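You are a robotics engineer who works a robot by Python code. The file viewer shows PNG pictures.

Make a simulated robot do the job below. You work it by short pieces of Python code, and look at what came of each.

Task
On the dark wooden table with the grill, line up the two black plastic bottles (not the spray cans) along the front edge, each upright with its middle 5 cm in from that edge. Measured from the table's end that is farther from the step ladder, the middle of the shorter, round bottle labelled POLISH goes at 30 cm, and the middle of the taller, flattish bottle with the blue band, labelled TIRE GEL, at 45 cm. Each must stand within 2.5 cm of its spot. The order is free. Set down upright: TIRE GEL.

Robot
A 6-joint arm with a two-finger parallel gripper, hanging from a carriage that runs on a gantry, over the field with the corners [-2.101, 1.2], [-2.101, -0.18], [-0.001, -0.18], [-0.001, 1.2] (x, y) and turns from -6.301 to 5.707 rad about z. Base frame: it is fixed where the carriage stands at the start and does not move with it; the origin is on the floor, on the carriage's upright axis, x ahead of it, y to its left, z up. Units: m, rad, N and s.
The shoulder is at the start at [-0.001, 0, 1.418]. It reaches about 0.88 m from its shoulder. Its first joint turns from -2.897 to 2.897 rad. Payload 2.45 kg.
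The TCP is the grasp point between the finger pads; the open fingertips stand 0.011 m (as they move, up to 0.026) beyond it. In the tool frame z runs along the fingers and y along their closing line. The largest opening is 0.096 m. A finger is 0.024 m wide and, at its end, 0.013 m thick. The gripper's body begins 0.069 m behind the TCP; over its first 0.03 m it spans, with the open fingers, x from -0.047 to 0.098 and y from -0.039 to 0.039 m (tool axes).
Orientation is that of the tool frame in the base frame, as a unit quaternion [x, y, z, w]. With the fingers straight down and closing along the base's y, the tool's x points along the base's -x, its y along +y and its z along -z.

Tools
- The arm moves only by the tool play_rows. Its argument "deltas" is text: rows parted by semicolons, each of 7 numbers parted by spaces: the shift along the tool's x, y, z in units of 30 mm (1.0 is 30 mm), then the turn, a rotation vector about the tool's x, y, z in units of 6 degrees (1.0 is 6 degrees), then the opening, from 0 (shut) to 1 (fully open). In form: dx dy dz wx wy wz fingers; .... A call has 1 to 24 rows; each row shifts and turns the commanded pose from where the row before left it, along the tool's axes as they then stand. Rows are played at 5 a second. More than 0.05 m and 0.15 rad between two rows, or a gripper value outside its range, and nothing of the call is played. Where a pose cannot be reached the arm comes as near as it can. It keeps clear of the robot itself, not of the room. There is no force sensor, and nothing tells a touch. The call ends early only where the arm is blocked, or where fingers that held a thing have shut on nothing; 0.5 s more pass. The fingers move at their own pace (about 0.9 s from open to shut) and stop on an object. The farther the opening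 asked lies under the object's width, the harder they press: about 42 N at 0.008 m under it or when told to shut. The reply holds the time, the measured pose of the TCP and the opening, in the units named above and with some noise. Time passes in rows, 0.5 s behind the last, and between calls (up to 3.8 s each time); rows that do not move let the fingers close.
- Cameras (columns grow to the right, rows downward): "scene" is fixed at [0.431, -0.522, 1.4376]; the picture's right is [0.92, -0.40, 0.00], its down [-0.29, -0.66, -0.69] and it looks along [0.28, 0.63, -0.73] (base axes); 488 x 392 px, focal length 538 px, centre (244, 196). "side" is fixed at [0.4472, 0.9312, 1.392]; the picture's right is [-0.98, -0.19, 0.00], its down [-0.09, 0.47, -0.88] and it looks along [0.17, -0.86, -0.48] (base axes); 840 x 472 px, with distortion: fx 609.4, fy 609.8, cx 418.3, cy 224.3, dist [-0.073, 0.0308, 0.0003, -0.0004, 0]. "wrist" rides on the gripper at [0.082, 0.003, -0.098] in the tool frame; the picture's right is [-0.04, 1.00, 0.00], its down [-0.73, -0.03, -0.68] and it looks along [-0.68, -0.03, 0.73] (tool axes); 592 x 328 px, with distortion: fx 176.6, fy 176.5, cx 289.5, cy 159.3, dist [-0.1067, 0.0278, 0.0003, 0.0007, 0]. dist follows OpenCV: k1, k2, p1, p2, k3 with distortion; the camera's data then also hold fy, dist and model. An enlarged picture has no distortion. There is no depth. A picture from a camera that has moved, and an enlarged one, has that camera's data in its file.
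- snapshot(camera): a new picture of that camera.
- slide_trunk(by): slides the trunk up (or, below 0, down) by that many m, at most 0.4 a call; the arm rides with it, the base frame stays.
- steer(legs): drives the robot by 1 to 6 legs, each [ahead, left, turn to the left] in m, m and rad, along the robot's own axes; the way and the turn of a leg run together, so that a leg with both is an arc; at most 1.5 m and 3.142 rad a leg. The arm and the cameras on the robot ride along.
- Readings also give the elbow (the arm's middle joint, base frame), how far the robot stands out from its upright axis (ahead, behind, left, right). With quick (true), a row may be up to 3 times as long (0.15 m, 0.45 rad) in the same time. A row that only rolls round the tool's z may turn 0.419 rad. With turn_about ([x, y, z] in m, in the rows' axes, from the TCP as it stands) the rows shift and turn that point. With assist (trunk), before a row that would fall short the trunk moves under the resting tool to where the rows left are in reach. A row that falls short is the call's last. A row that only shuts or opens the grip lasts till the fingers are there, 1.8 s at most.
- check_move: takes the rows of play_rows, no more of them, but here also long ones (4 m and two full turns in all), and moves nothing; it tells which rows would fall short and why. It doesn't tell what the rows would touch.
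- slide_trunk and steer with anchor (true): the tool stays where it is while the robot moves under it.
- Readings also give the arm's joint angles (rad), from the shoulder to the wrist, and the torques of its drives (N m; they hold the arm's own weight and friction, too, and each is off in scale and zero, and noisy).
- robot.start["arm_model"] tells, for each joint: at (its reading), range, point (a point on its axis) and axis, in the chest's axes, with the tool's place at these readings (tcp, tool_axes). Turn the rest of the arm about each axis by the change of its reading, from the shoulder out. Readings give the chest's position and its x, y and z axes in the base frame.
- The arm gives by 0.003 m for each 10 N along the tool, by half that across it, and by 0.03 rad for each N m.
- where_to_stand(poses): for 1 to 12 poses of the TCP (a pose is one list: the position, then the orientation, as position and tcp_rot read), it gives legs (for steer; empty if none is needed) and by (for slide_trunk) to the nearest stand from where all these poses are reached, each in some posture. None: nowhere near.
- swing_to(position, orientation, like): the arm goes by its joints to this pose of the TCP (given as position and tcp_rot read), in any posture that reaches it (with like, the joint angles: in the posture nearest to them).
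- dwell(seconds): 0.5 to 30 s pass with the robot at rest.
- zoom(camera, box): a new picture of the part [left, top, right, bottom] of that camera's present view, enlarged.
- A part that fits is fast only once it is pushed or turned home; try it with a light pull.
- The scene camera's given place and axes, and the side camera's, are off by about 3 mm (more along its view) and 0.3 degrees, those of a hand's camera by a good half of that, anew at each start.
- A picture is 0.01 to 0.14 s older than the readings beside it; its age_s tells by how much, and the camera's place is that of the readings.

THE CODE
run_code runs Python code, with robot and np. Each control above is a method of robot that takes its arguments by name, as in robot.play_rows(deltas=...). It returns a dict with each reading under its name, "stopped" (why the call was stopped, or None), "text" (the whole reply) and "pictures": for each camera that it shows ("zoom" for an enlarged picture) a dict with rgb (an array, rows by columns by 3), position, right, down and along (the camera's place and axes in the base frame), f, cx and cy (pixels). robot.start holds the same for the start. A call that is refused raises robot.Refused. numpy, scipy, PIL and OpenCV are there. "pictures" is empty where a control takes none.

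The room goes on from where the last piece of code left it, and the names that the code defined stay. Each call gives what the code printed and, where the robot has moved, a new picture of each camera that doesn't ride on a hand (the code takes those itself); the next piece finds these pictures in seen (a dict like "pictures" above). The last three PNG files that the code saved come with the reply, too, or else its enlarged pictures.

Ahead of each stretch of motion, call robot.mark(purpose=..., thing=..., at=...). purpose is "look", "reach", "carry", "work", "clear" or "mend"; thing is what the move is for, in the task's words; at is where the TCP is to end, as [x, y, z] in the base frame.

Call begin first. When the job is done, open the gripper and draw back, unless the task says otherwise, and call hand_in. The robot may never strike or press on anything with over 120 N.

Request:
begin()

```text
The code runs in /workdir/runs/start0.
time_s: 0.0
position: [0.3724, 0.0155, 0.9476]
tcp_rot: [-0.001, 1.0, 0.0, 0.001]
gripper_width: 0.0961
joint angles: [-0.042, 0.134, 0.0, 1.878, 0.0, -2.009, 0.042]
joint torques: [-1.2, 12.12, 0.29, 7.88, -0.18, 0.23, -0.16]
elbow: [0.0806, 0.0017, 1.0699]
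trunk travel left (down, up): [-0.372, 0.23]
robot x, y, heading: [-0.0023, 0.0, -0.005]
stands out: [0.421, 0.094, 0.109, 0.12]
chest position: [-0.001, -0.0002, 1.4187]
chest axes: [[1.0, 0.0, 0.0], [0.0, 1.0, 0.0], [0.0, 0.0, 1.0]]
at 0 s; pictures: scene, side
```

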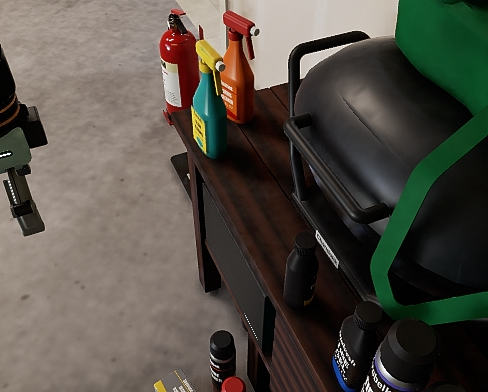

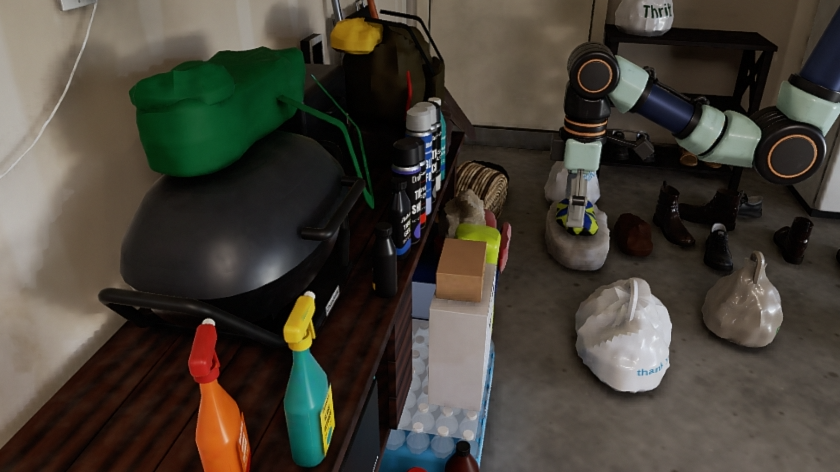

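```python
import json
from PIL import Image
s=robot.start
for k,v in s.items():
    if k!='pictures': print(k, v)
for c,p in s['pictures'].items():
    print(c,{k:v for k,v in p.items() if k!='rgb'})
w=robot.snapshot(camera='wrist')
print(w['text'])
p=w['pictures']['wrist']
print({k:v for k,v in p.items() if k!='rgb'})
Image.fromarray(p['rgb']).resize((1184,656),Image.LANCZOS).save('w.png')
Image.fromarray(s['pictures']['scene']['rgb']).resize((488*3,392*3),Image.LANCZOS).save('sc.png')
Image.fromarray(s['pictures']['side']['rgb']).resize((840*2,472*2),Image.LANCZOS).save('si.png')
```

```text
stopped None
text time_s: 0.0
position: [0.3724, 0.0155, 0.9476]
tcp_rot: [-0.001, 1.0, 0.0, 0.001]
gripper_width: 0.0961
joint angles: [-0.042, 0.134, 0.0, 1.878, 0.0, -2.009, 0.042]
joint torques: [-1.2, 12.12, 0.29, 7.88, -0.18, 0.23, -0.16]
elbow: [0.0806, 0.0017, 1.0699]
trunk travel left (down, up): [-0.372, 0.23]
robot x, y, heading: [-0.0023, 0.0, -0.005]
stands out: [0.421, 0.094, 0.109, 0.12]
chest position: [-0.001, -0.0002, 1.4187]
chest axes: [[1.0, 0.0, 0.0], [0.0, 1.0, 0.0], [0.0, 0.0, 1.0]]
time_s 0.0
position [0.3724, 0.0155, 0.9476]
tcp_rot [-0.001, 1.0, 0.0, 0.001]
gripper_width 0.0961
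joint angles [-0.042, 0.134, 0.0, 1.878, 0.0, -2.009, 0.042]
joint torques [-1.2, 12.12, 0.29, 7.88, -0.18, 0.23, -0.16]
elbow [0.0806, 0.0017, 1.0699]
trunk travel left (down, up) [-0.372, 0.23]
robot x, y, heading [-0.0023, 0.0, -0.005]
stands out [0.421, 0.094, 0.109, 0.12]
chest position [-0.001, -0.0002, 1.4187]
chest axes [[1.0, 0.0, 0.0], [0.0, 1.0, 0.0], [0.0, 0.0, 1.0]]
arm_model {'at': [-0.04171, 0.13369, 0.0, 1.87728, 0.0, -2.00922, 0.04171], 'range': [[-2.86234, 2.86234], [-1.15192, 2.16421], [0.0, 0.0], [0.03491, 2.56563], [-2.86234, 2.86234], [-2.00713, 0.95993], [-3.00197, 3.00197]], 'point': [[0.0, 0.0, 0.1009], [0.0, 0.0, 0.0], [0.0141, 0.0006, -0.1052], [0.0833, 0.0035, -0.346], [0.1867, 0.0078, -0.3375], [0.3736, 0.0156, -0.2494], [0.3737, 0.0156, -0.3194]], 'axis': [[0.0, 0.0, -1.0], [0.0417, -0.9991, 0.0], [0.0, 0.0, 0.0], [0.0417, -0.9991, 0.0], [0.9038, 0.0377, 0.4262], [0.0417, -0.9991, 0.0], [0.0019, 0.0, -1.0]], 'slides': [False, False, False, False, False, False, False], 'tcp': [0.374, 0.0156, -0.471], 'tool_axes': [[-1.0, 0.0, -0.0019], [0.0, 1.0, 0.0], [0.0019, 0.0, -1.0]]}
scene {'position': array([ 0.431 , -0.522 ,  1.4376]), 'right': array([ 0.9153, -0.4027,  0.    ]), 'down': array([-0.2922, -0.6642, -0.6881]), 'along': array([ 0.2771,  0.6298, -0.7257]), 'f': 538.2, 'cx': 244.0, 'cy': 196.0, 'age_s': 0.089}
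wrist {'position': array([0.2933, 0.0189, 1.047 ]), 'right': array([ 4.090e-02,  9.992e-01, -5.000e-04]), 'down': array([ 0.733 , -0.0297,  0.6796]), 'along': array([ 0.679 , -0.0282, -0.7336]), 'f': 176.6, 'cx': 289.5, 'cy': 159.3, 'fy': 176.5, 'dist': array([-0.1067,  0.0278,  0.0003,  0.0007,  0.    ]), 'model': 'radial', 'age_s': 0.03}
side {'position': array([0.4472, 0.9312, 1.392 ]), 'right': array([-0.981 , -0.1942,  0.    ]), 'down': array([-0.0928,  0.4687, -0.8785]), 'along': array([ 0.1706, -0.8618, -0.4778]), 'f': 609.4, 'cx': 418.3, 'cy': 224.3, 'fy': 609.8, 'dist': array([-0.073 ,  0.0308,  0.0003, -0.0004,  0.    ]), 'model': 'radial', 'age_s': 0.05}
taken
{'position': array([0.2933, 0.0189, 1.047 ]), 'right': array([ 4.090e-02,  9.992e-01, -5.000e-04]), 'down': array([ 0.733 , -0.0297,  0.6796]), 'along': array([ 0.679 , -0.0282, -0.7336]), 'f': 176.6, 'cx': 289.5, 'cy': 159.3, 'fy': 176.5, 'dist': array([-0.1067,  0.0278,  0.0003,  0.0007,  0.    ]), 'model': 'radial', 'age_s': 0.03}
at 0 s; pictures: w.png, sc.png, si.png
```

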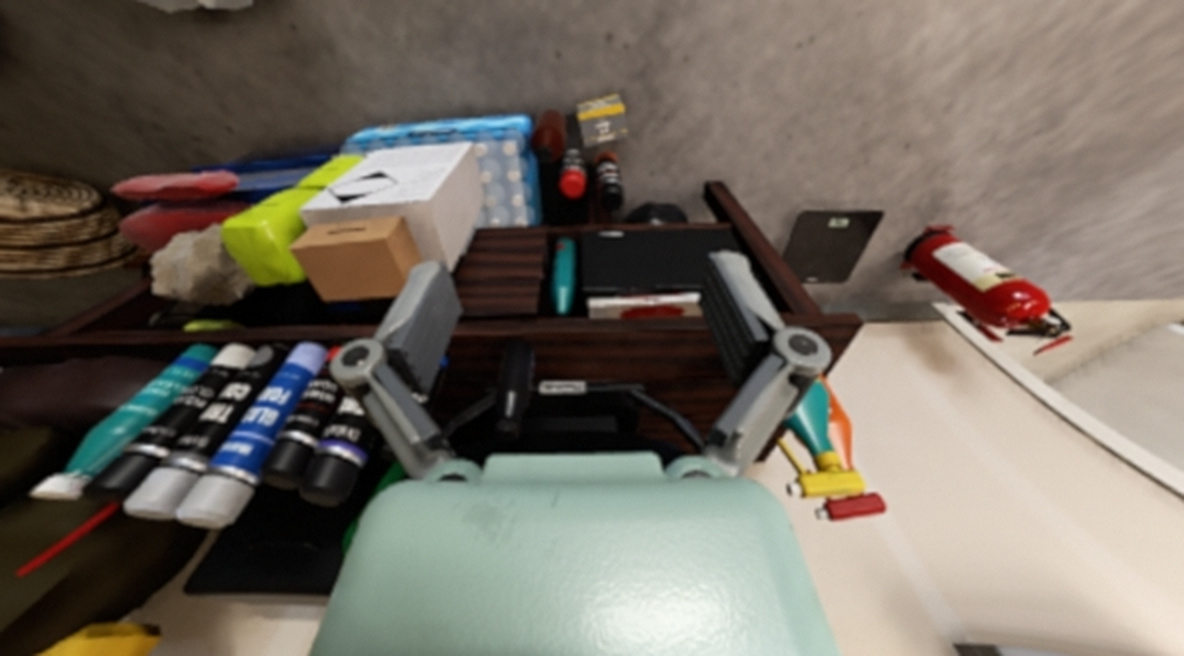

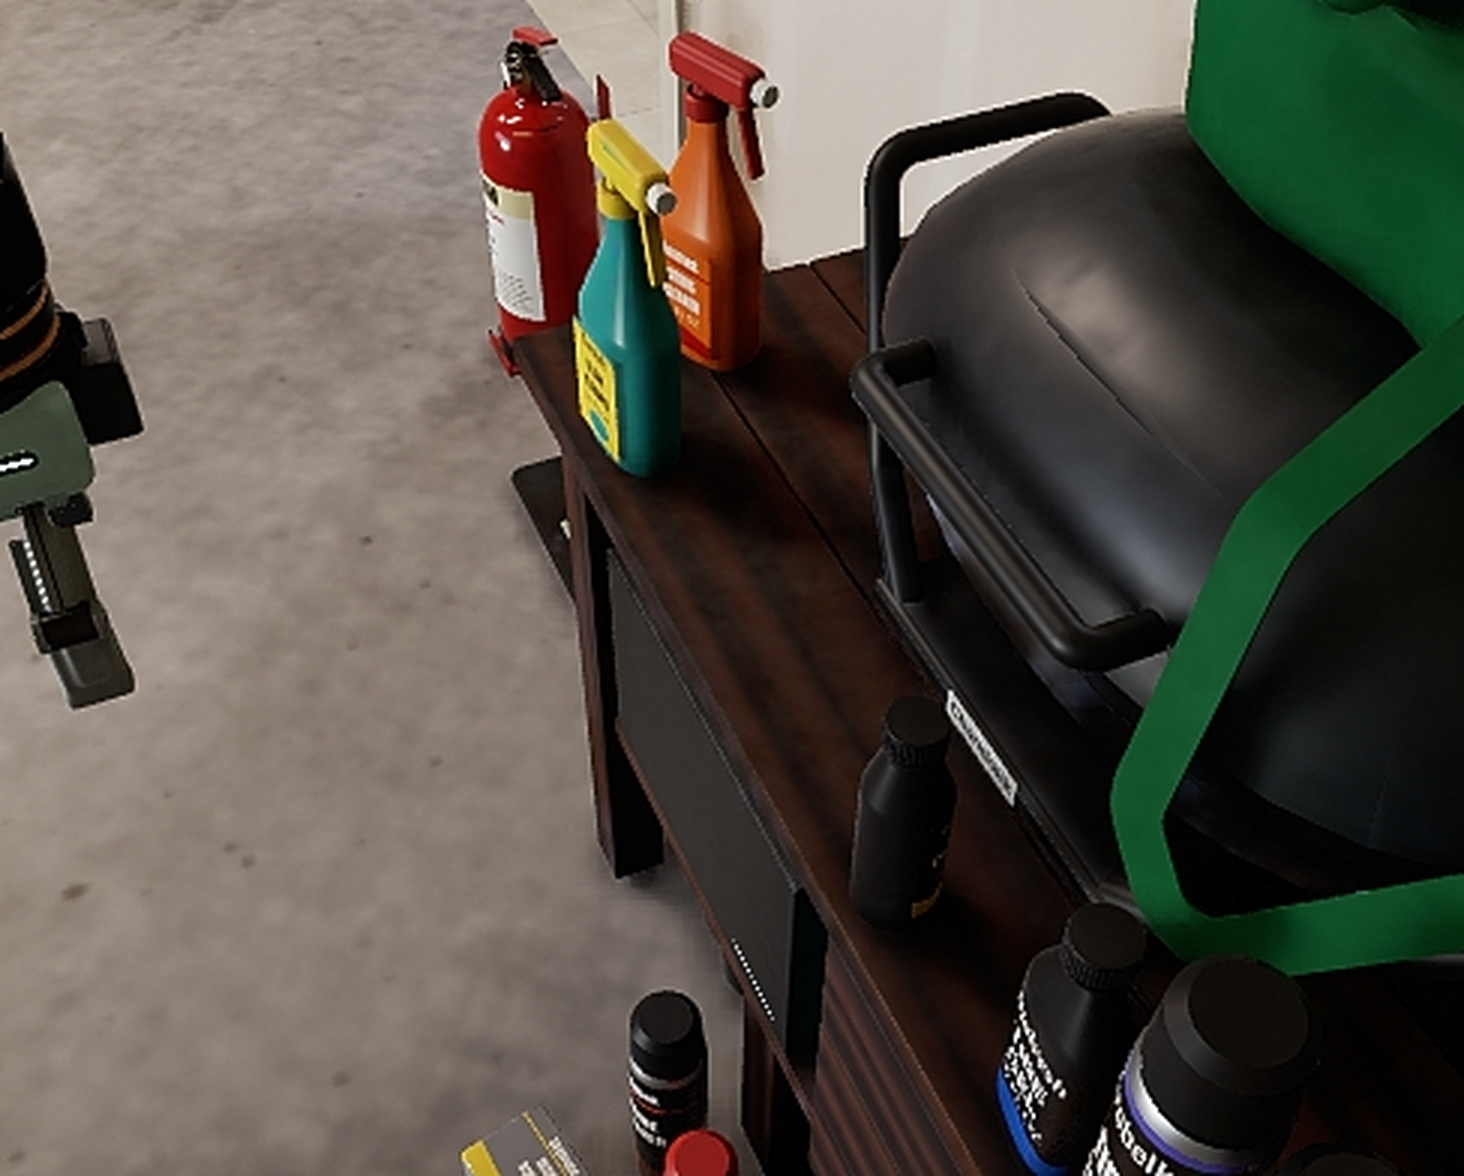

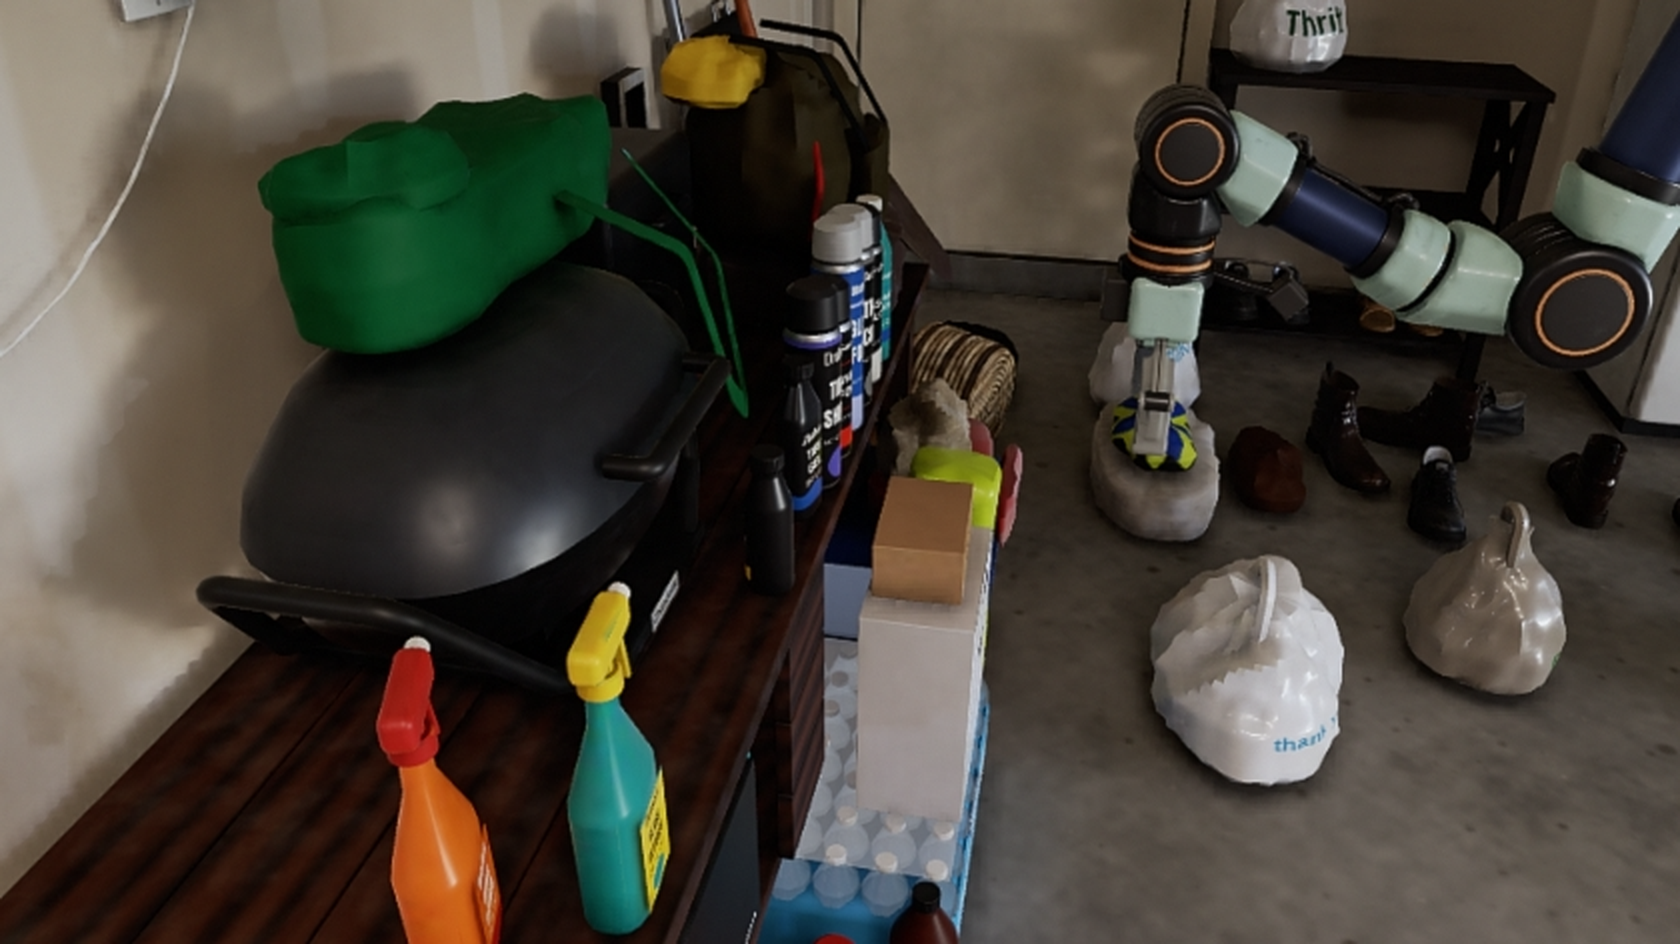

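```python
def Z(cam,box,name=None,gain=1.0):
    r=robot.zoom(camera=cam,box=box)
    p=r['pictures']['zoom']
    print(cam,box,p['rgb'].shape,{k:(np.round(v,4) if not isinstance(v,str) else v) for k,v in p.items() if k!='rgb'})
    if name:
        im=(255*(p['rgb']/255.)**(1/gain)).astype(np.uint8)
        Image.fromarray(im).save(name)
    return p
z1=Z('side',[270,0,510,135],'a.png',1.6)
z2=Z('side',[340,130,460,310],'b.png',1.8)
z3=Z('scene',[260,210,460,392],'c.png',1.8)
```

```text
side [270, 0, 510, 135] (475, 840, 3) {'position': array([0.4472, 0.9312, 1.392 ]), 'right': array([-0.981 , -0.1942,  0.    ]), 'down': array([-0.0928,  0.4687, -0.8785]), 'along': array([ 0.1706, -0.8618, -0.4778]), 'f': np.float64(2098.8), 'cx': np.float64(518.8), 'cy': np.float64(782.4), 'age_s': np.float64(0.05)}
side [340, 130, 460, 310] (475, 840, 3) {'position': array([0.4472, 0.9312, 1.392 ]), 'right': array([-0.981 , -0.1942,  0.    ]), 'down': array([-0.0928,  0.4687, -0.8785]), 'along': array([ 0.1706, -0.8618, -0.4778]), 'f': np.float64(1603.2), 'cx': np.float64(468.2), 'cy': np.float64(248.5), 'age_s': np.float64(0.05)}
scene [260, 210, 460, 392] (392, 488, 3) {'position': array([ 0.431 , -0.522 ,  1.4376]), 'right': array([ 0.9153, -0.4027,  0.    ]), 'down': array([-0.2922, -0.6642, -0.6881]), 'along': array([ 0.2771,  0.6298, -0.7257]), 'f': np.float64(1159.3), 'cx': np.float64(-5.8), 'cy': np.float64(-30.2), 'age_s': np.float64(0.089)}
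at 0 s; pictures: a.png, b.png, c.png
```

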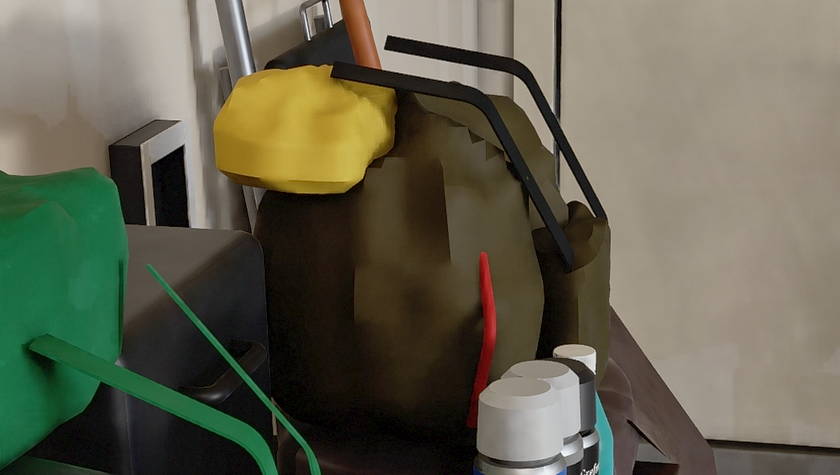

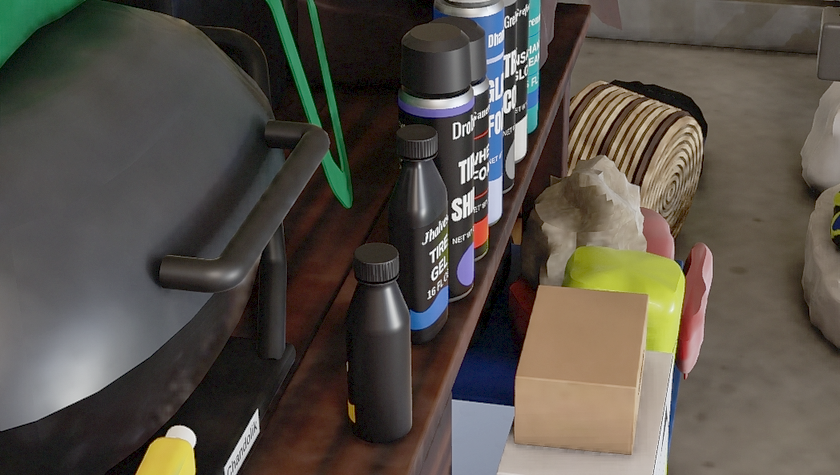

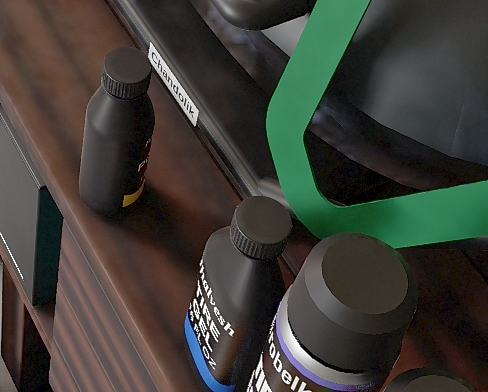

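```python
z4=Z('side',[295,0,435,79],'a.png',1.6)
z5=Z('scene',[150,70,280,175],'b.png',1.8)
z6=Z('wrist',[0,0,592,328],'c.png',1.6)
for n in 'bc':
    im=Image.open(n+'.png'); im.resize((im.width*2,im.height*2),Image.LANCZOS).save(n+'.png')
```

```text
side [295, 0, 435, 79] (475, 840, 3) {'position': array([0.4472, 0.9312, 1.392 ]), 'right': array([-0.981 , -0.1942,  0.    ]), 'down': array([-0.0928,  0.4687, -0.8785]), 'along': array([ 0.1706, -0.8618, -0.4778]), 'f': np.float64(3565.5), 'cx': np.float64(735.7), 'cy': np.float64(1327.8), 'age_s': np.float64(0.05)}
scene [150, 70, 280, 175] (392, 488, 3) {'position': array([ 0.431 , -0.522 ,  1.4376]), 'right': array([ 0.9153, -0.4027,  0.    ]), 'down': array([-0.2922, -0.6642, -0.6881]), 'along': array([ 0.2771,  0.6298, -0.7257]), 'f': np.float64(2009.4), 'cx': np.float64(352.3), 'cy': np.float64(470.4), 'age_s': np.float64(0.089)}
wrist [0, 0, 592, 328] (328, 592, 3) {'position': array([0.2933, 0.0189, 1.047 ]), 'right': array([ 4.090e-02,  9.992e-01, -5.000e-04]), 'down': array([ 0.733 , -0.0297,  0.6796]), 'along': array([ 0.679 , -0.0282, -0.7336]), 'f': np.float64(162.6), 'cx': np.float64(292.4), 'cy': np.float64(158.9), 'age_s': np.float64(0.03)}
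at 0 s; pictures: a.png, b.png, c.png
```

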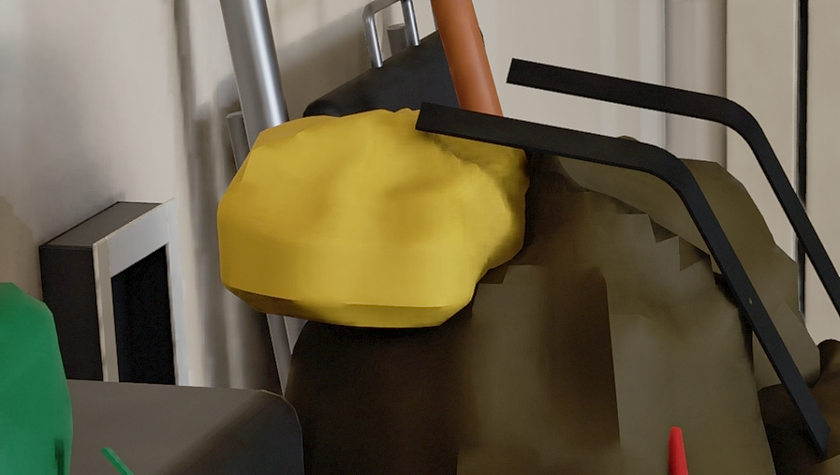

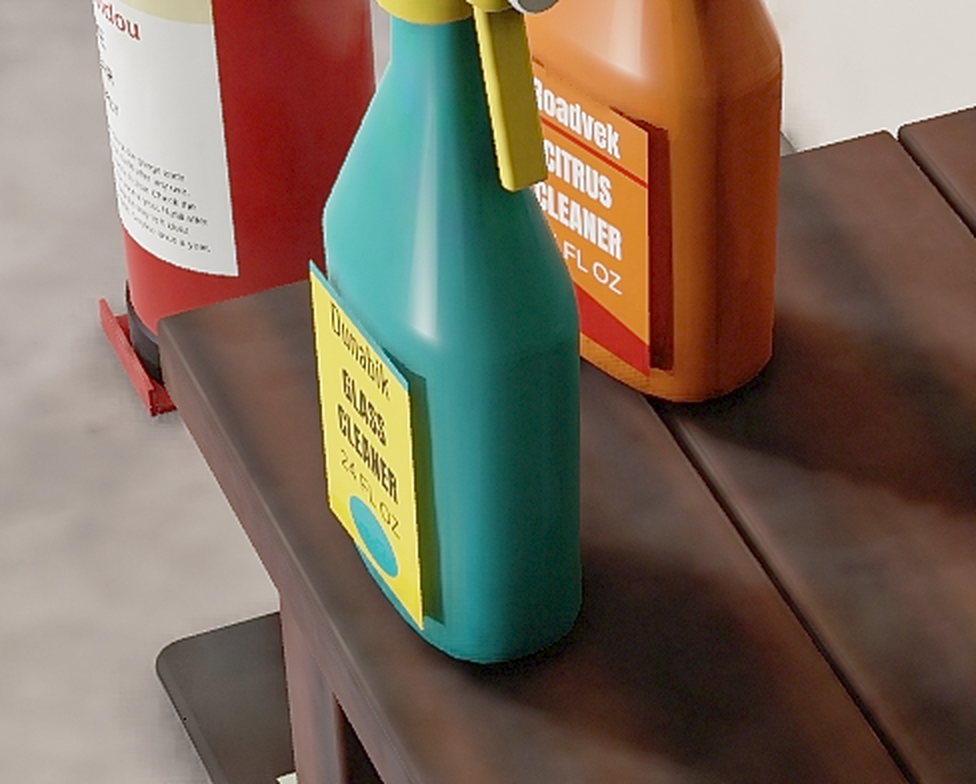

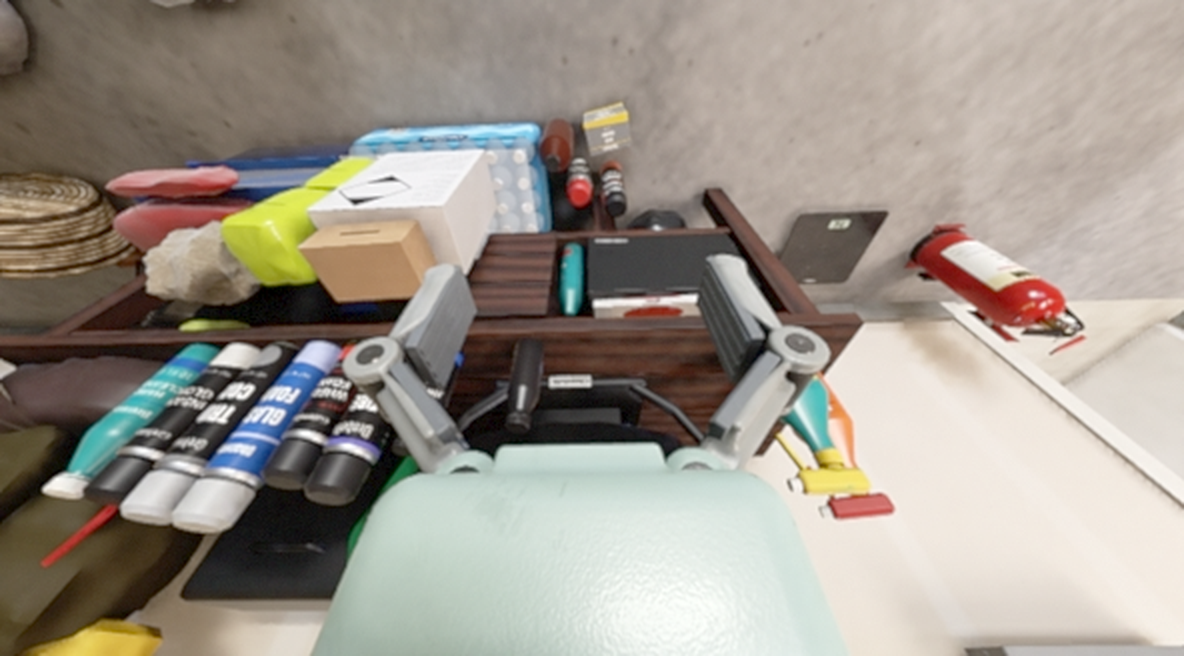

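```python
import cv2
def ray(p,u,v):
    fx=p['f']; fy=p.get('fy',fx)
    if 'dist' in p:
        K=np.array([[fx,0,p['cx']],[0,fy,p['cy']],[0,0,1]])
        x,y=cv2.undistortPointsIter(np.array([[[u,v]]],float),K,np.array(p['dist']),None,None,(3,100,1e-9))[0,0]
    else:
        x,y=(u-p['cx'])/fx,(v-p['cy'])/fy
    d=x*np.array(p['right'])+y*np.array(p['down'])+np.array(p['along'])
    return np.array(p['position']),d/np.linalg.norm(d)
def proj(p,X):
    X=np.atleast_2d(X)-p['position']
    c=np.stack([X@p['right'],X@p['down'],X@p['along']],1)
    fx=p['f']; fy=p.get('fy',fx)
    K=np.array([[fx,0,p['cx']],[0,fy,p['cy']],[0,0,1]])
    return cv2.projectPoints(c,np.zeros(3),np.zeros(3),K,np.array(p.get('dist',np.zeros(5))))[0][:,0]
def tri(*rs):
    A=np.zeros((3,3));b=np.zeros(3)
    for o,d in rs:
        M=np.eye(3)-np.outer(d,d);A+=M;b+=M@o
    X=np.linalg.solve(A,b)
    return X.round(4),[round(float(np.linalg.norm(np.cross(X-o,d))),4) for o,d in rs]
def onz(r,z):
    o,d=r; return o+d*(z-o[2])/d[2]
w0=w['pictures']['wrist']; sc0=s['pictures']['scene']; si0=s['pictures']['side']
print('polish cap',tri(ray(z3,127,64),ray(z2,376,252)))
print('gel cap',tri(ray(z3,263,219),ray(z2,417,132)))
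print('corner',tri(ray(z5,80,160),ray(w0,431,160)))
z7=Z('side',[345,215,425,305],'a.png',2.0)
z8=Z('side',[365,170,435,265],'b.png',2.0)
z9=Z('scene',[310,295,430,392],'c.png',2.0)
for n in 'c':
    im=Image.open(n+'.png'); im.resize((im.width*2,im.height*2),Image.LANCZOS).save(n+'.png')
```

```text
polish cap (array([ 0.7201, -0.0968,  0.8109]), [0.0017, 0.0017])
gel cap (array([ 0.7238, -0.2527,  0.8406]), [0.0012, 0.0012])
corner (array([0.6796, 0.4648, 0.6563]), [0.0037, 0.0037])
side [345, 215, 425, 305] (475, 840, 3) {'position': array([0.4472, 0.9312, 1.392 ]), 'right': array([-0.981 , -0.1942,  0.    ]), 'down': array([-0.0928,  0.4687, -0.8785]), 'along': array([ 0.1706, -0.8618, -0.4778]), 'f': np.float64(3208.0), 'cx': np.float64(595.6), 'cy': np.float64(48.9), 'age_s': np.float64(0.05)}
side [365, 170, 435, 265] (475, 840, 3) {'position': array([0.4472, 0.9312, 1.392 ]), 'right': array([-0.981 , -0.1942,  0.    ]), 'down': array([-0.0928,  0.4687, -0.8785]), 'along': array([ 0.1706, -0.8618, -0.4778]), 'f': np.float64(3043.6), 'cx': np.float64(511.5), 'cy': np.float64(271.2), 'age_s': np.float64(0.05)}
scene [310, 295, 430, 392] (392, 488, 3) {'position': array([ 0.431 , -0.522 ,  1.4376]), 'right': array([ 0.9153, -0.4027,  0.    ]), 'down': array([-0.2922, -0.6642, -0.6881]), 'along': array([ 0.2771,  0.6298, -0.7257]), 'f': np.float64(2175.2), 'cx': np.float64(-265.2), 'cy': np.float64(-400.1), 'age_s': np.float64(0.089)}
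at 0 s; pictures: a.png, b.png, c.png
```

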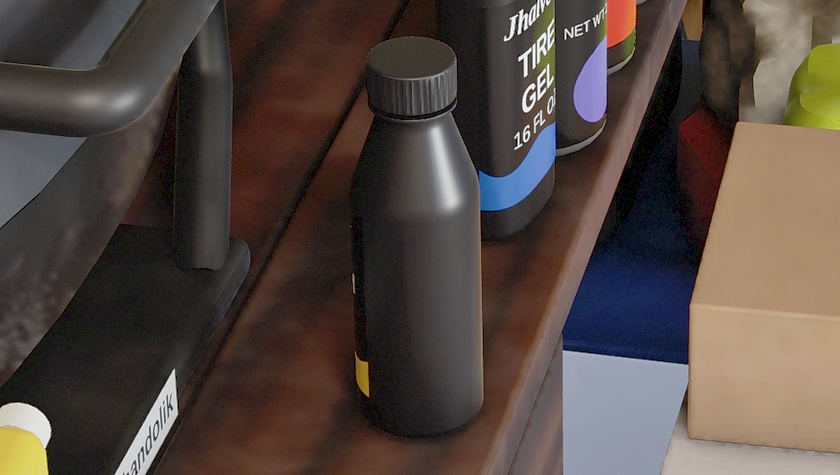

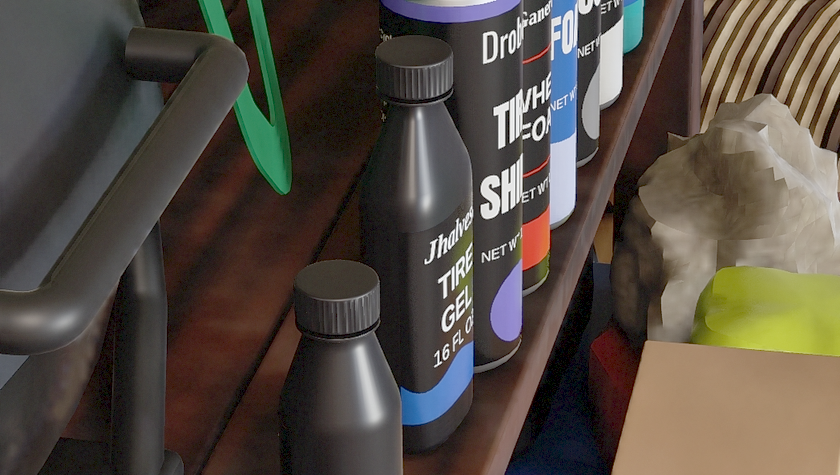

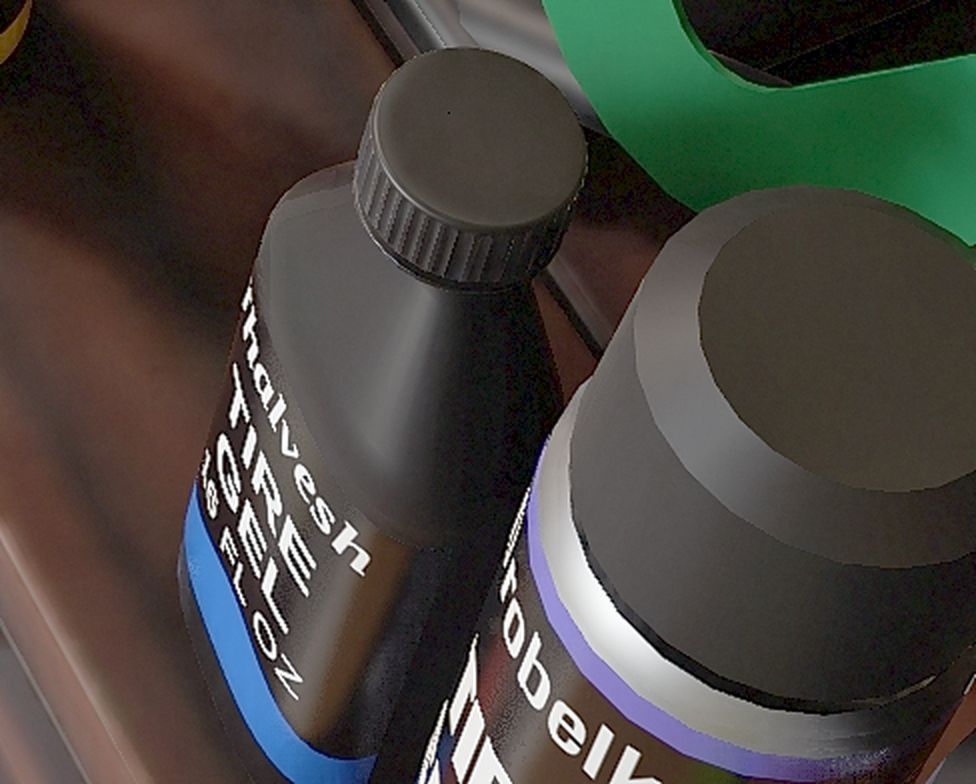

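```python
print('polish cap',tri(ray(z3,127,64),ray(z7,411,59)))
print('gel cap',tri(ray(z9,479/2,139/2),ray(z8,414.5,52)))
za=Z('side',[300,290,440,472],'a.png',2.2)
zb=Z('scene',[160,110,330,330],'b.png',2.2)
zc=Z('side',[380,110,500,310],'c.png',2.2)
for n in 'abc':
    im=Image.open(n+'.png'); im.resize((im.width*2,im.height*2),Image.LANCZOS).save(n+'.png')
```

```text
polish cap (array([ 0.7202, -0.0962,  0.8099]), [0.0014, 0.0014])
gel cap (array([ 0.7239, -0.253 ,  0.8396]), [0.0011, 0.0011])
side [300, 290, 440, 472] (475, 840, 3) {'position': array([0.4472, 0.9312, 1.392 ]), 'right': array([-0.981 , -0.1942,  0.    ]), 'down': array([-0.0928,  0.4687, -0.8785]), 'along': array([ 0.1706, -0.8618, -0.4778]), 'f': np.float64(1561.8), 'cx': np.float64(545.3), 'cy': np.float64(-168.5), 'age_s': np.float64(0.05)}
scene [160, 110, 330, 330] (392, 488, 3) {'position': array([ 0.431 , -0.522 ,  1.4376]), 'right': array([ 0.9153, -0.4027,  0.    ]), 'down': array([-0.2922, -0.6642, -0.6881]), 'along': array([ 0.2771,  0.6298, -0.7257]), 'f': np.float64(959.1), 'cx': np.float64(242.2), 'cy': np.float64(153.2), 'age_s': np.float64(0.089)}
side [380, 110, 500, 310] (475, 840, 3) {'position': array([0.4472, 0.9312, 1.392 ]), 'right': array([-0.981 , -0.1942,  0.    ]), 'down': array([-0.0928,  0.4687, -0.8785]), 'along': array([ 0.1706, -0.8618, -0.4778]), 'f': np.float64(1441.4), 'cx': np.float64(368.3), 'cy': np.float64(271.3), 'age_s': np.float64(0.05)}
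at 0 s; pictures: a.png, b.png, c.png
```

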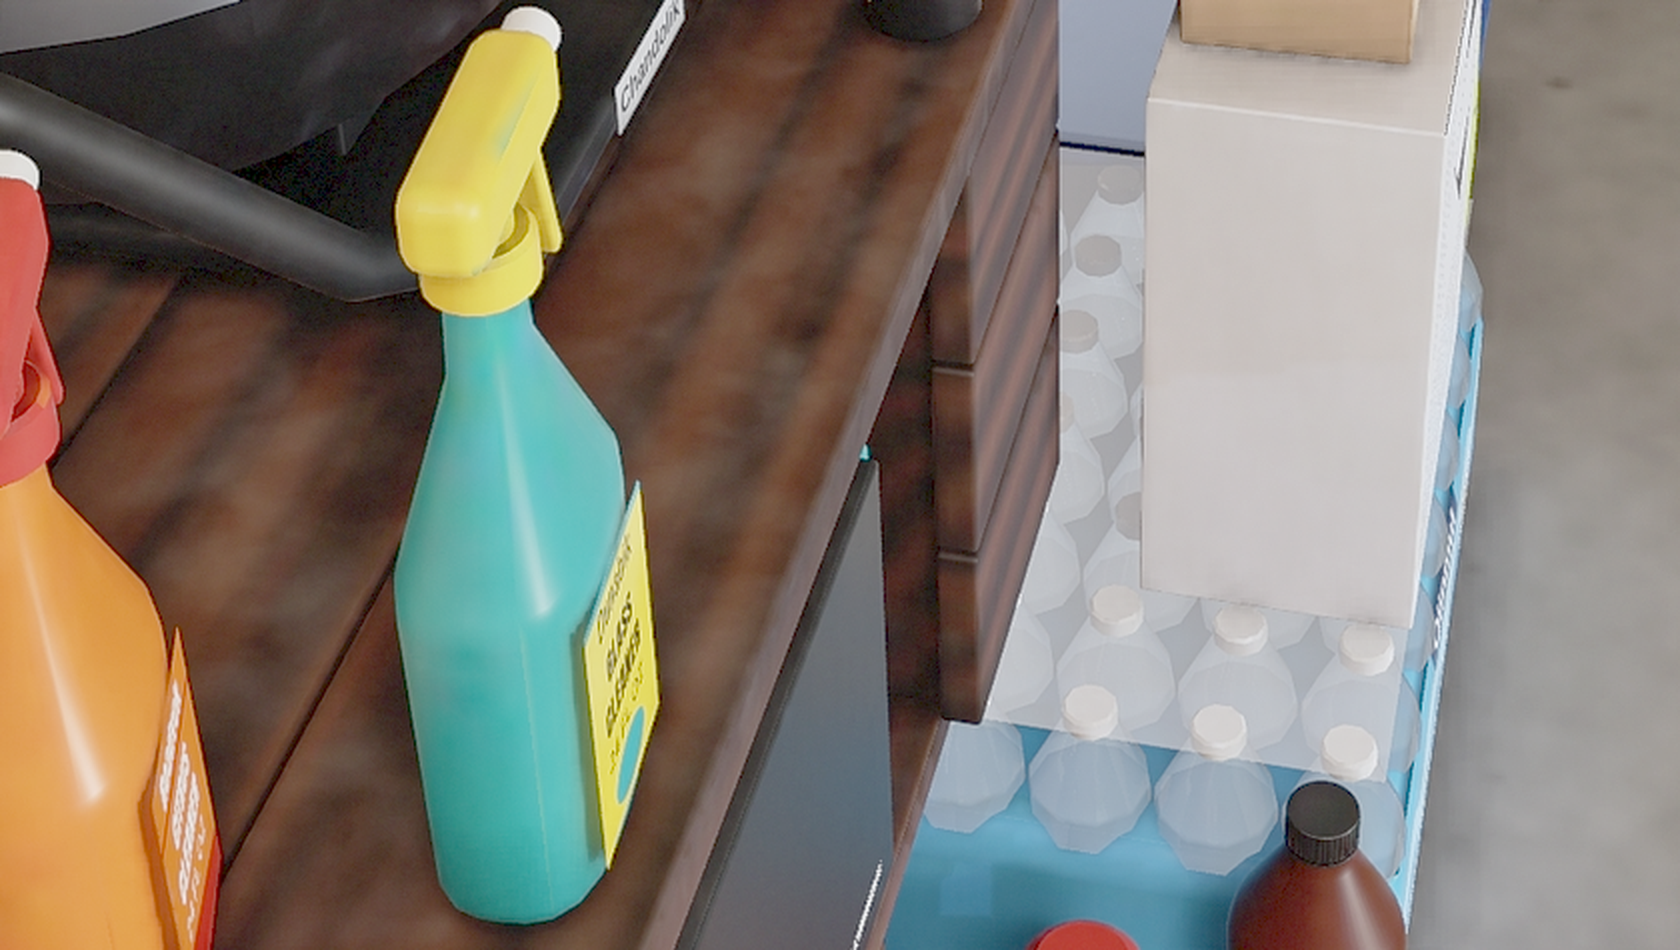

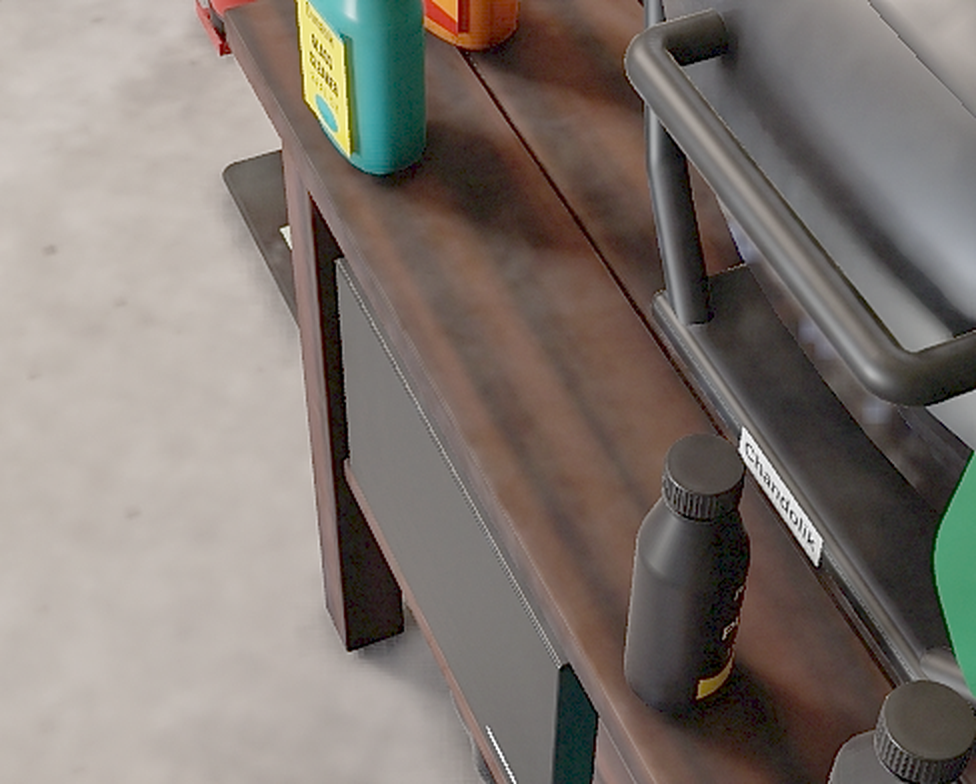

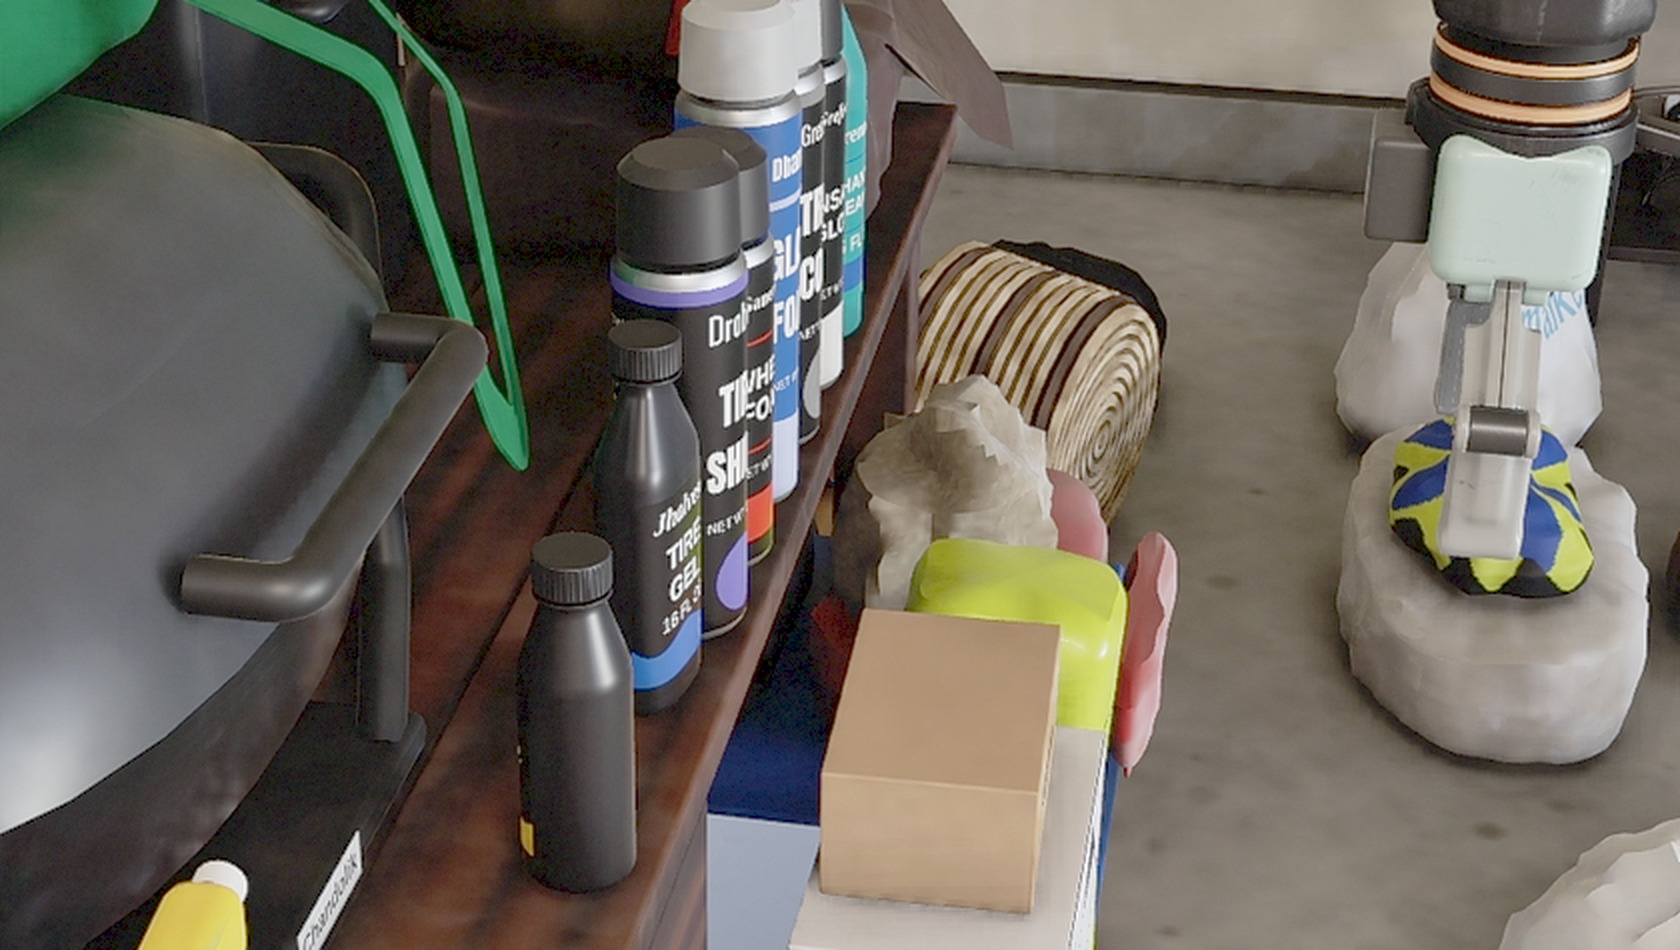

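```python
R2=lambda p,u,v: ray(p,u/2-0.25,v/2-0.25)
print('label top +y',tri(R2(za,615,91),R2(zb,743,428)))
print('label bot +y',tri(R2(za,619,135),R2(zb,739,452)))
print('label top -y',tri(R2(zc,360,831),R2(zb,823,541)))
print('label bot -y',tri(R2(zc,362,871),R2(zb,818,566)))
print('glass label top -y',tri(R2(za,638,483),R2(z5,408,388)))
print('glass label top +y',tri(R2(za,585,645),R2(z5,311,263)))
print('glass label bot -y',tri(R2(za,660,703),R2(z5,423,628)))
print('glass label bot +y',tri(R2(za,608,868),R2(z5,331,510)))
print('handle +y corner',tri(R2(zc,305,590),R2(zb,650,55)))
print('handle -y corner',tri(R2(zc,462,342),R2(zb,900,375)))
print('can top',tri(R2(zc,677,152),ray(z3,363,270)))
print('strap low',tri(R2(zc,522,468),ray(z3,330,240)))
print('glass nozzle',tri(R2(za,531,25),ray(sc0,220,66)))
print('brown box corner', tri(R2(zc,1038,792),ray(w0,201,108.5)), tri(R2(zc,822,771),ray(w0,214,143)))
for z in (0.645,0.65,0.655,0.66):
    print(z)
    print(' side edge',[onz(r,z)[:2].round(4).tolist() for r in (R2(za,645,940),R2(za,830,440),R2(za,990,30),R2(zc,650,925),R2(zc,955,107))])
    print(' scene edge',[onz(r,z)[:2].round(4).tolist() for r in (R2(z5,161,322),R2(z5,300,560),R2(z5,430,775),R2(zb,500,520),R2(zb,650,765))])
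    print(' scene end',[onz(r,z)[:2].round(4).tolist() for r in (R2(z5,165,318),R2(z5,305,281),R2(z5,790,156),R2(z5,885,130),R2(z5,970,107))])
    print(' seam side',[onz(r,z)[:2].round(4).tolist() for r in (R2(za,228,868),R2(za,392,568),R2(zc,480,665))])
    print(' seam scene',[onz(r,z)[:2].round(4).tolist() for r in (R2(zb,468,57),R2(zb,640,310))])
    print(' polish base',[onz(r,z)[:2].round(4).tolist() for r in (ray(z7,420,437),R2(zb,668,712))])
```

```text
label top +y (array([0.8137, 0.0094, 0.673 ]), [0.0028, 0.0028])
label bot +y (array([0.8136, 0.0099, 0.6526]), [0.0026, 0.0026])
label top -y (array([ 0.8131, -0.0707,  0.6736]), [0.0018, 0.0018])
label bot -y (array([ 0.8135, -0.0705,  0.6523]), [0.0019, 0.0019])
glass label top -y (array([0.7042, 0.2924, 0.7544]), [0.0026, 0.0026])
glass label top +y (array([0.6986, 0.3545, 0.7547]), [0.0023, 0.0023])
glass label bot -y (array([0.7037, 0.2927, 0.667 ]), [0.0024, 0.0024])
glass label bot +y (array([0.6986, 0.3533, 0.6661]), [0.0032, 0.0032])
handle +y corner (array([0.7756, 0.075 , 0.8815]), [0.0004, 0.0004])
handle -y corner (array([ 0.7763, -0.1377,  0.883 ]), [0.0014, 0.0014])
can top (array([ 0.7242, -0.3264,  0.902 ]), [0.0011, 0.0011])
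strap low (array([ 0.7876, -0.2512,  0.7671]), [0.0019, 0.0019])
glass nozzle (array([0.7332, 0.2672, 0.8927]), [0.0029, 0.0029])
brown box corner (array([ 0.5183, -0.246 ,  0.605 ]), [0.0171, 0.0171]) (array([ 0.6308, -0.2427,  0.6088]), [0.0106, 0.0106])
0.645
 side edge [[0.6907, 0.3576], [0.6935, 0.1489], [0.6934, -0.0983], [0.6835, -0.0668], [0.6865, -1.1207]]
 scene edge [[0.6845, 0.4842], [0.6861, 0.3582], [0.6885, 0.2565], [0.6798, 0.0243], [0.6858, -0.1333]]
 scene end [[0.6863, 0.4857], [0.7337, 0.4858], [0.9049, 0.4849], [0.9403, 0.4855], [0.9724, 0.4859]]
 seam side [[0.8185, 0.3572], [0.8178, 0.2348], [0.8159, -0.2651]]
 seam scene [[0.8137, 0.3751], [0.8134, 0.1281]]
 polish base [[0.7197, -0.0849], [0.7065, -0.1115]]
0.65
 side edge [[0.6891, 0.3615], [0.6918, 0.1542], [0.6918, -0.0914], [0.6819, -0.0601], [0.6849, -1.1069]]
 scene edge [[0.6829, 0.4779], [0.6845, 0.3527], [0.6869, 0.2516], [0.6783, 0.0208], [0.6842, -0.1357]]
 scene end [[0.6847, 0.4793], [0.7318, 0.4795], [0.9019, 0.4785], [0.9371, 0.4791], [0.9689, 0.4795]]
 seam side [[0.816, 0.3611], [0.8154, 0.2394], [0.8134, -0.2571]]
 seam scene [[0.8113, 0.3694], [0.811, 0.124]]
 polish base [[0.7179, -0.0781], [0.7048, -0.1141]]
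0.655
 side edge [[0.6874, 0.3653], [0.6902, 0.1594], [0.6901, -0.0845], [0.6803, -0.0535], [0.6833, -1.0932]]
 scene edge [[0.6813, 0.4715], [0.6829, 0.3471], [0.6853, 0.2467], [0.6767, 0.0174], [0.6826, -0.1382]]
 scene end [[0.6831, 0.473], [0.7299, 0.4731], [0.899, 0.4722], [0.9339, 0.4728], [0.9655, 0.4731]]
 seam side [[0.8135, 0.3649], [0.8129, 0.2441], [0.811, -0.2491]]
 seam scene [[0.8089, 0.3637], [0.8086, 0.1199]]
 polish base [[0.7161, -0.0713], [0.703, -0.1167]]
0.66
 side edge [[0.6858, 0.3692], [0.6885, 0.1646], [0.6885, -0.0776], [0.6787, -0.0468], [0.6817, -1.0795]]
 scene edge [[0.6797, 0.4652], [0.6813, 0.3416], [0.6837, 0.2418], [0.6751, 0.0139], [0.681, -0.1406]]
 scene end [[0.6815, 0.4666], [0.728, 0.4668], [0.896, 0.4658], [0.9307, 0.4664], [0.9621, 0.4668]]
 seam side [[0.811, 0.3688], [0.8104, 0.2488], [0.8085, -0.2411]]
 seam scene [[0.8064, 0.3581], [0.8061, 0.1158]]
 polish base [[0.7142, -0.0645], [0.7013, -0.1193]]
at 0 s; pictures: none, as the robot has not moved
```

```python
from scipy.spatial.transform import Rotation as Rot, Slerp
P0=np.array(s['position']);R0=Rot.from_quat(s['tcp_rot']).as_matrix()
def ontoolx(p,u,v,x,P=P0,R=R0):
    o,d=ray(p,u,v);o=R.T@(o-P);d=R.T@d
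    return (o+d*(x-o[0])/d[0]).round(4)
for nm,(u,v) in dict(tipLin=(220,132),tipLout=(207,133),knL=(180,181),knLout=(165,183),padLbase=(203,183),tipRin=(355,127),tipRout=(372,128),knR=(401,173),knRout=(416,175)).items():
    print(nm,ontoolx(w0,u,v,0.012))
def ony(r,y):
    o,d=r; return (o+d*(y-o[1])/d[1]).round(4)
print('polish',[ony(ray(z7,u,v),-0.0962).tolist() for u,v in [(366,60),(457,59),(368,98),(457,97),(351,190),(480,185),(358,400),(484,398)]])
print('gel',[ony(ray(z8,u,v),-0.253).tolist() for u,v in [(376,52),(454,52),(377,86),(453,86),(362,190),(473,190)]])
print('can',[ony(R2(zc,u,v),-0.3264).tolist() for u,v in [(616,172),(738,172),(617,245),(741,245),(611,275),(747,275)]])
zg=Z('side',[530,100,630,245],'a.png',1.6)
zh=Z('scene',[0,90,110,245],'b.png',1.8)
zi=Z('scene',[270,220,370,320],'c.png',2.0)
for n in 'bc':
    im=Image.open(n+'.png'); im.resize((im.width*2,im.height*2),Image.LANCZOS).save(n+'.png')
```

```text
tipLin [ 0.012  -0.0488  0.0039]
tipLout [ 0.012  -0.0584  0.0035]
knL [ 0.012  -0.0576 -0.0413]
knLout [ 0.012  -0.0659 -0.0426]
padLbase [ 0.012  -0.0439 -0.0429]
tipRin [0.012  0.046  0.0039]
tipRout [0.012  0.0575 0.0022]
knR [ 0.012   0.0582 -0.04  ]
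knRout [ 0.012   0.0655 -0.0418]
polish [[0.7392, -0.0962, 0.8083], [0.7037, -0.0962, 0.8125], [0.739, -0.0962, 0.7918], [0.704, -0.0962, 0.796], [0.7472, -0.0962, 0.7499], [0.6958, -0.0962, 0.7582], [0.748, -0.0962, 0.6513], [0.6959, -0.0962, 0.6593]]
gel [[0.7422, -0.253, 0.8385], [0.7072, -0.253, 0.8416], [0.7421, -0.253, 0.8221], [0.7078, -0.253, 0.8252], [0.7502, -0.253, 0.7698], [0.6991, -0.253, 0.7749]]
can [[0.7551, -0.3264, 0.8902], [0.6957, -0.3264, 0.8946], [0.7554, -0.3264, 0.8526], [0.6942, -0.3264, 0.8575], [0.7587, -0.3264, 0.8366], [0.6913, -0.3264, 0.8422]]
side [530, 100, 630, 245] (475, 840, 3) {'position': array([0.4472, 0.9312, 1.392 ]), 'right': array([-0.981 , -0.1942,  0.    ]), 'down': array([-0.0928,  0.4687, -0.8785]), 'along': array([ 0.1706, -0.8618, -0.4778]), 'f': np.float64(1973.1), 'cx': np.float64(-108.4), 'cy': np.float64(406.8), 'age_s': np.float64(0.05)}
scene [0, 90, 110, 245] (392, 488, 3) {'position': array([ 0.431 , -0.522 ,  1.4376]), 'right': array([ 0.9153, -0.4027,  0.    ]), 'down': array([-0.2922, -0.6642, -0.6881]), 'along': array([ 0.2771,  0.6298, -0.7257]), 'f': np.float64(1361.2), 'cx': np.float64(617.1), 'cy': np.float64(268.1), 'age_s': np.float64(0.089)}
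scene [270, 220, 370, 320] (392, 488, 3) {'position': array([ 0.431 , -0.522 ,  1.4376]), 'right': array([ 0.9153, -0.4027,  0.    ]), 'down': array([-0.2922, -0.6642, -0.6881]), 'along': array([ 0.2771,  0.6298, -0.7257]), 'f': np.float64(2109.9), 'cx': np.float64(-53.9), 'cy': np.float64(-94.1), 'age_s': np.float64(0.089)}
at 0 s; pictures: a.png, b.png, c.png
```

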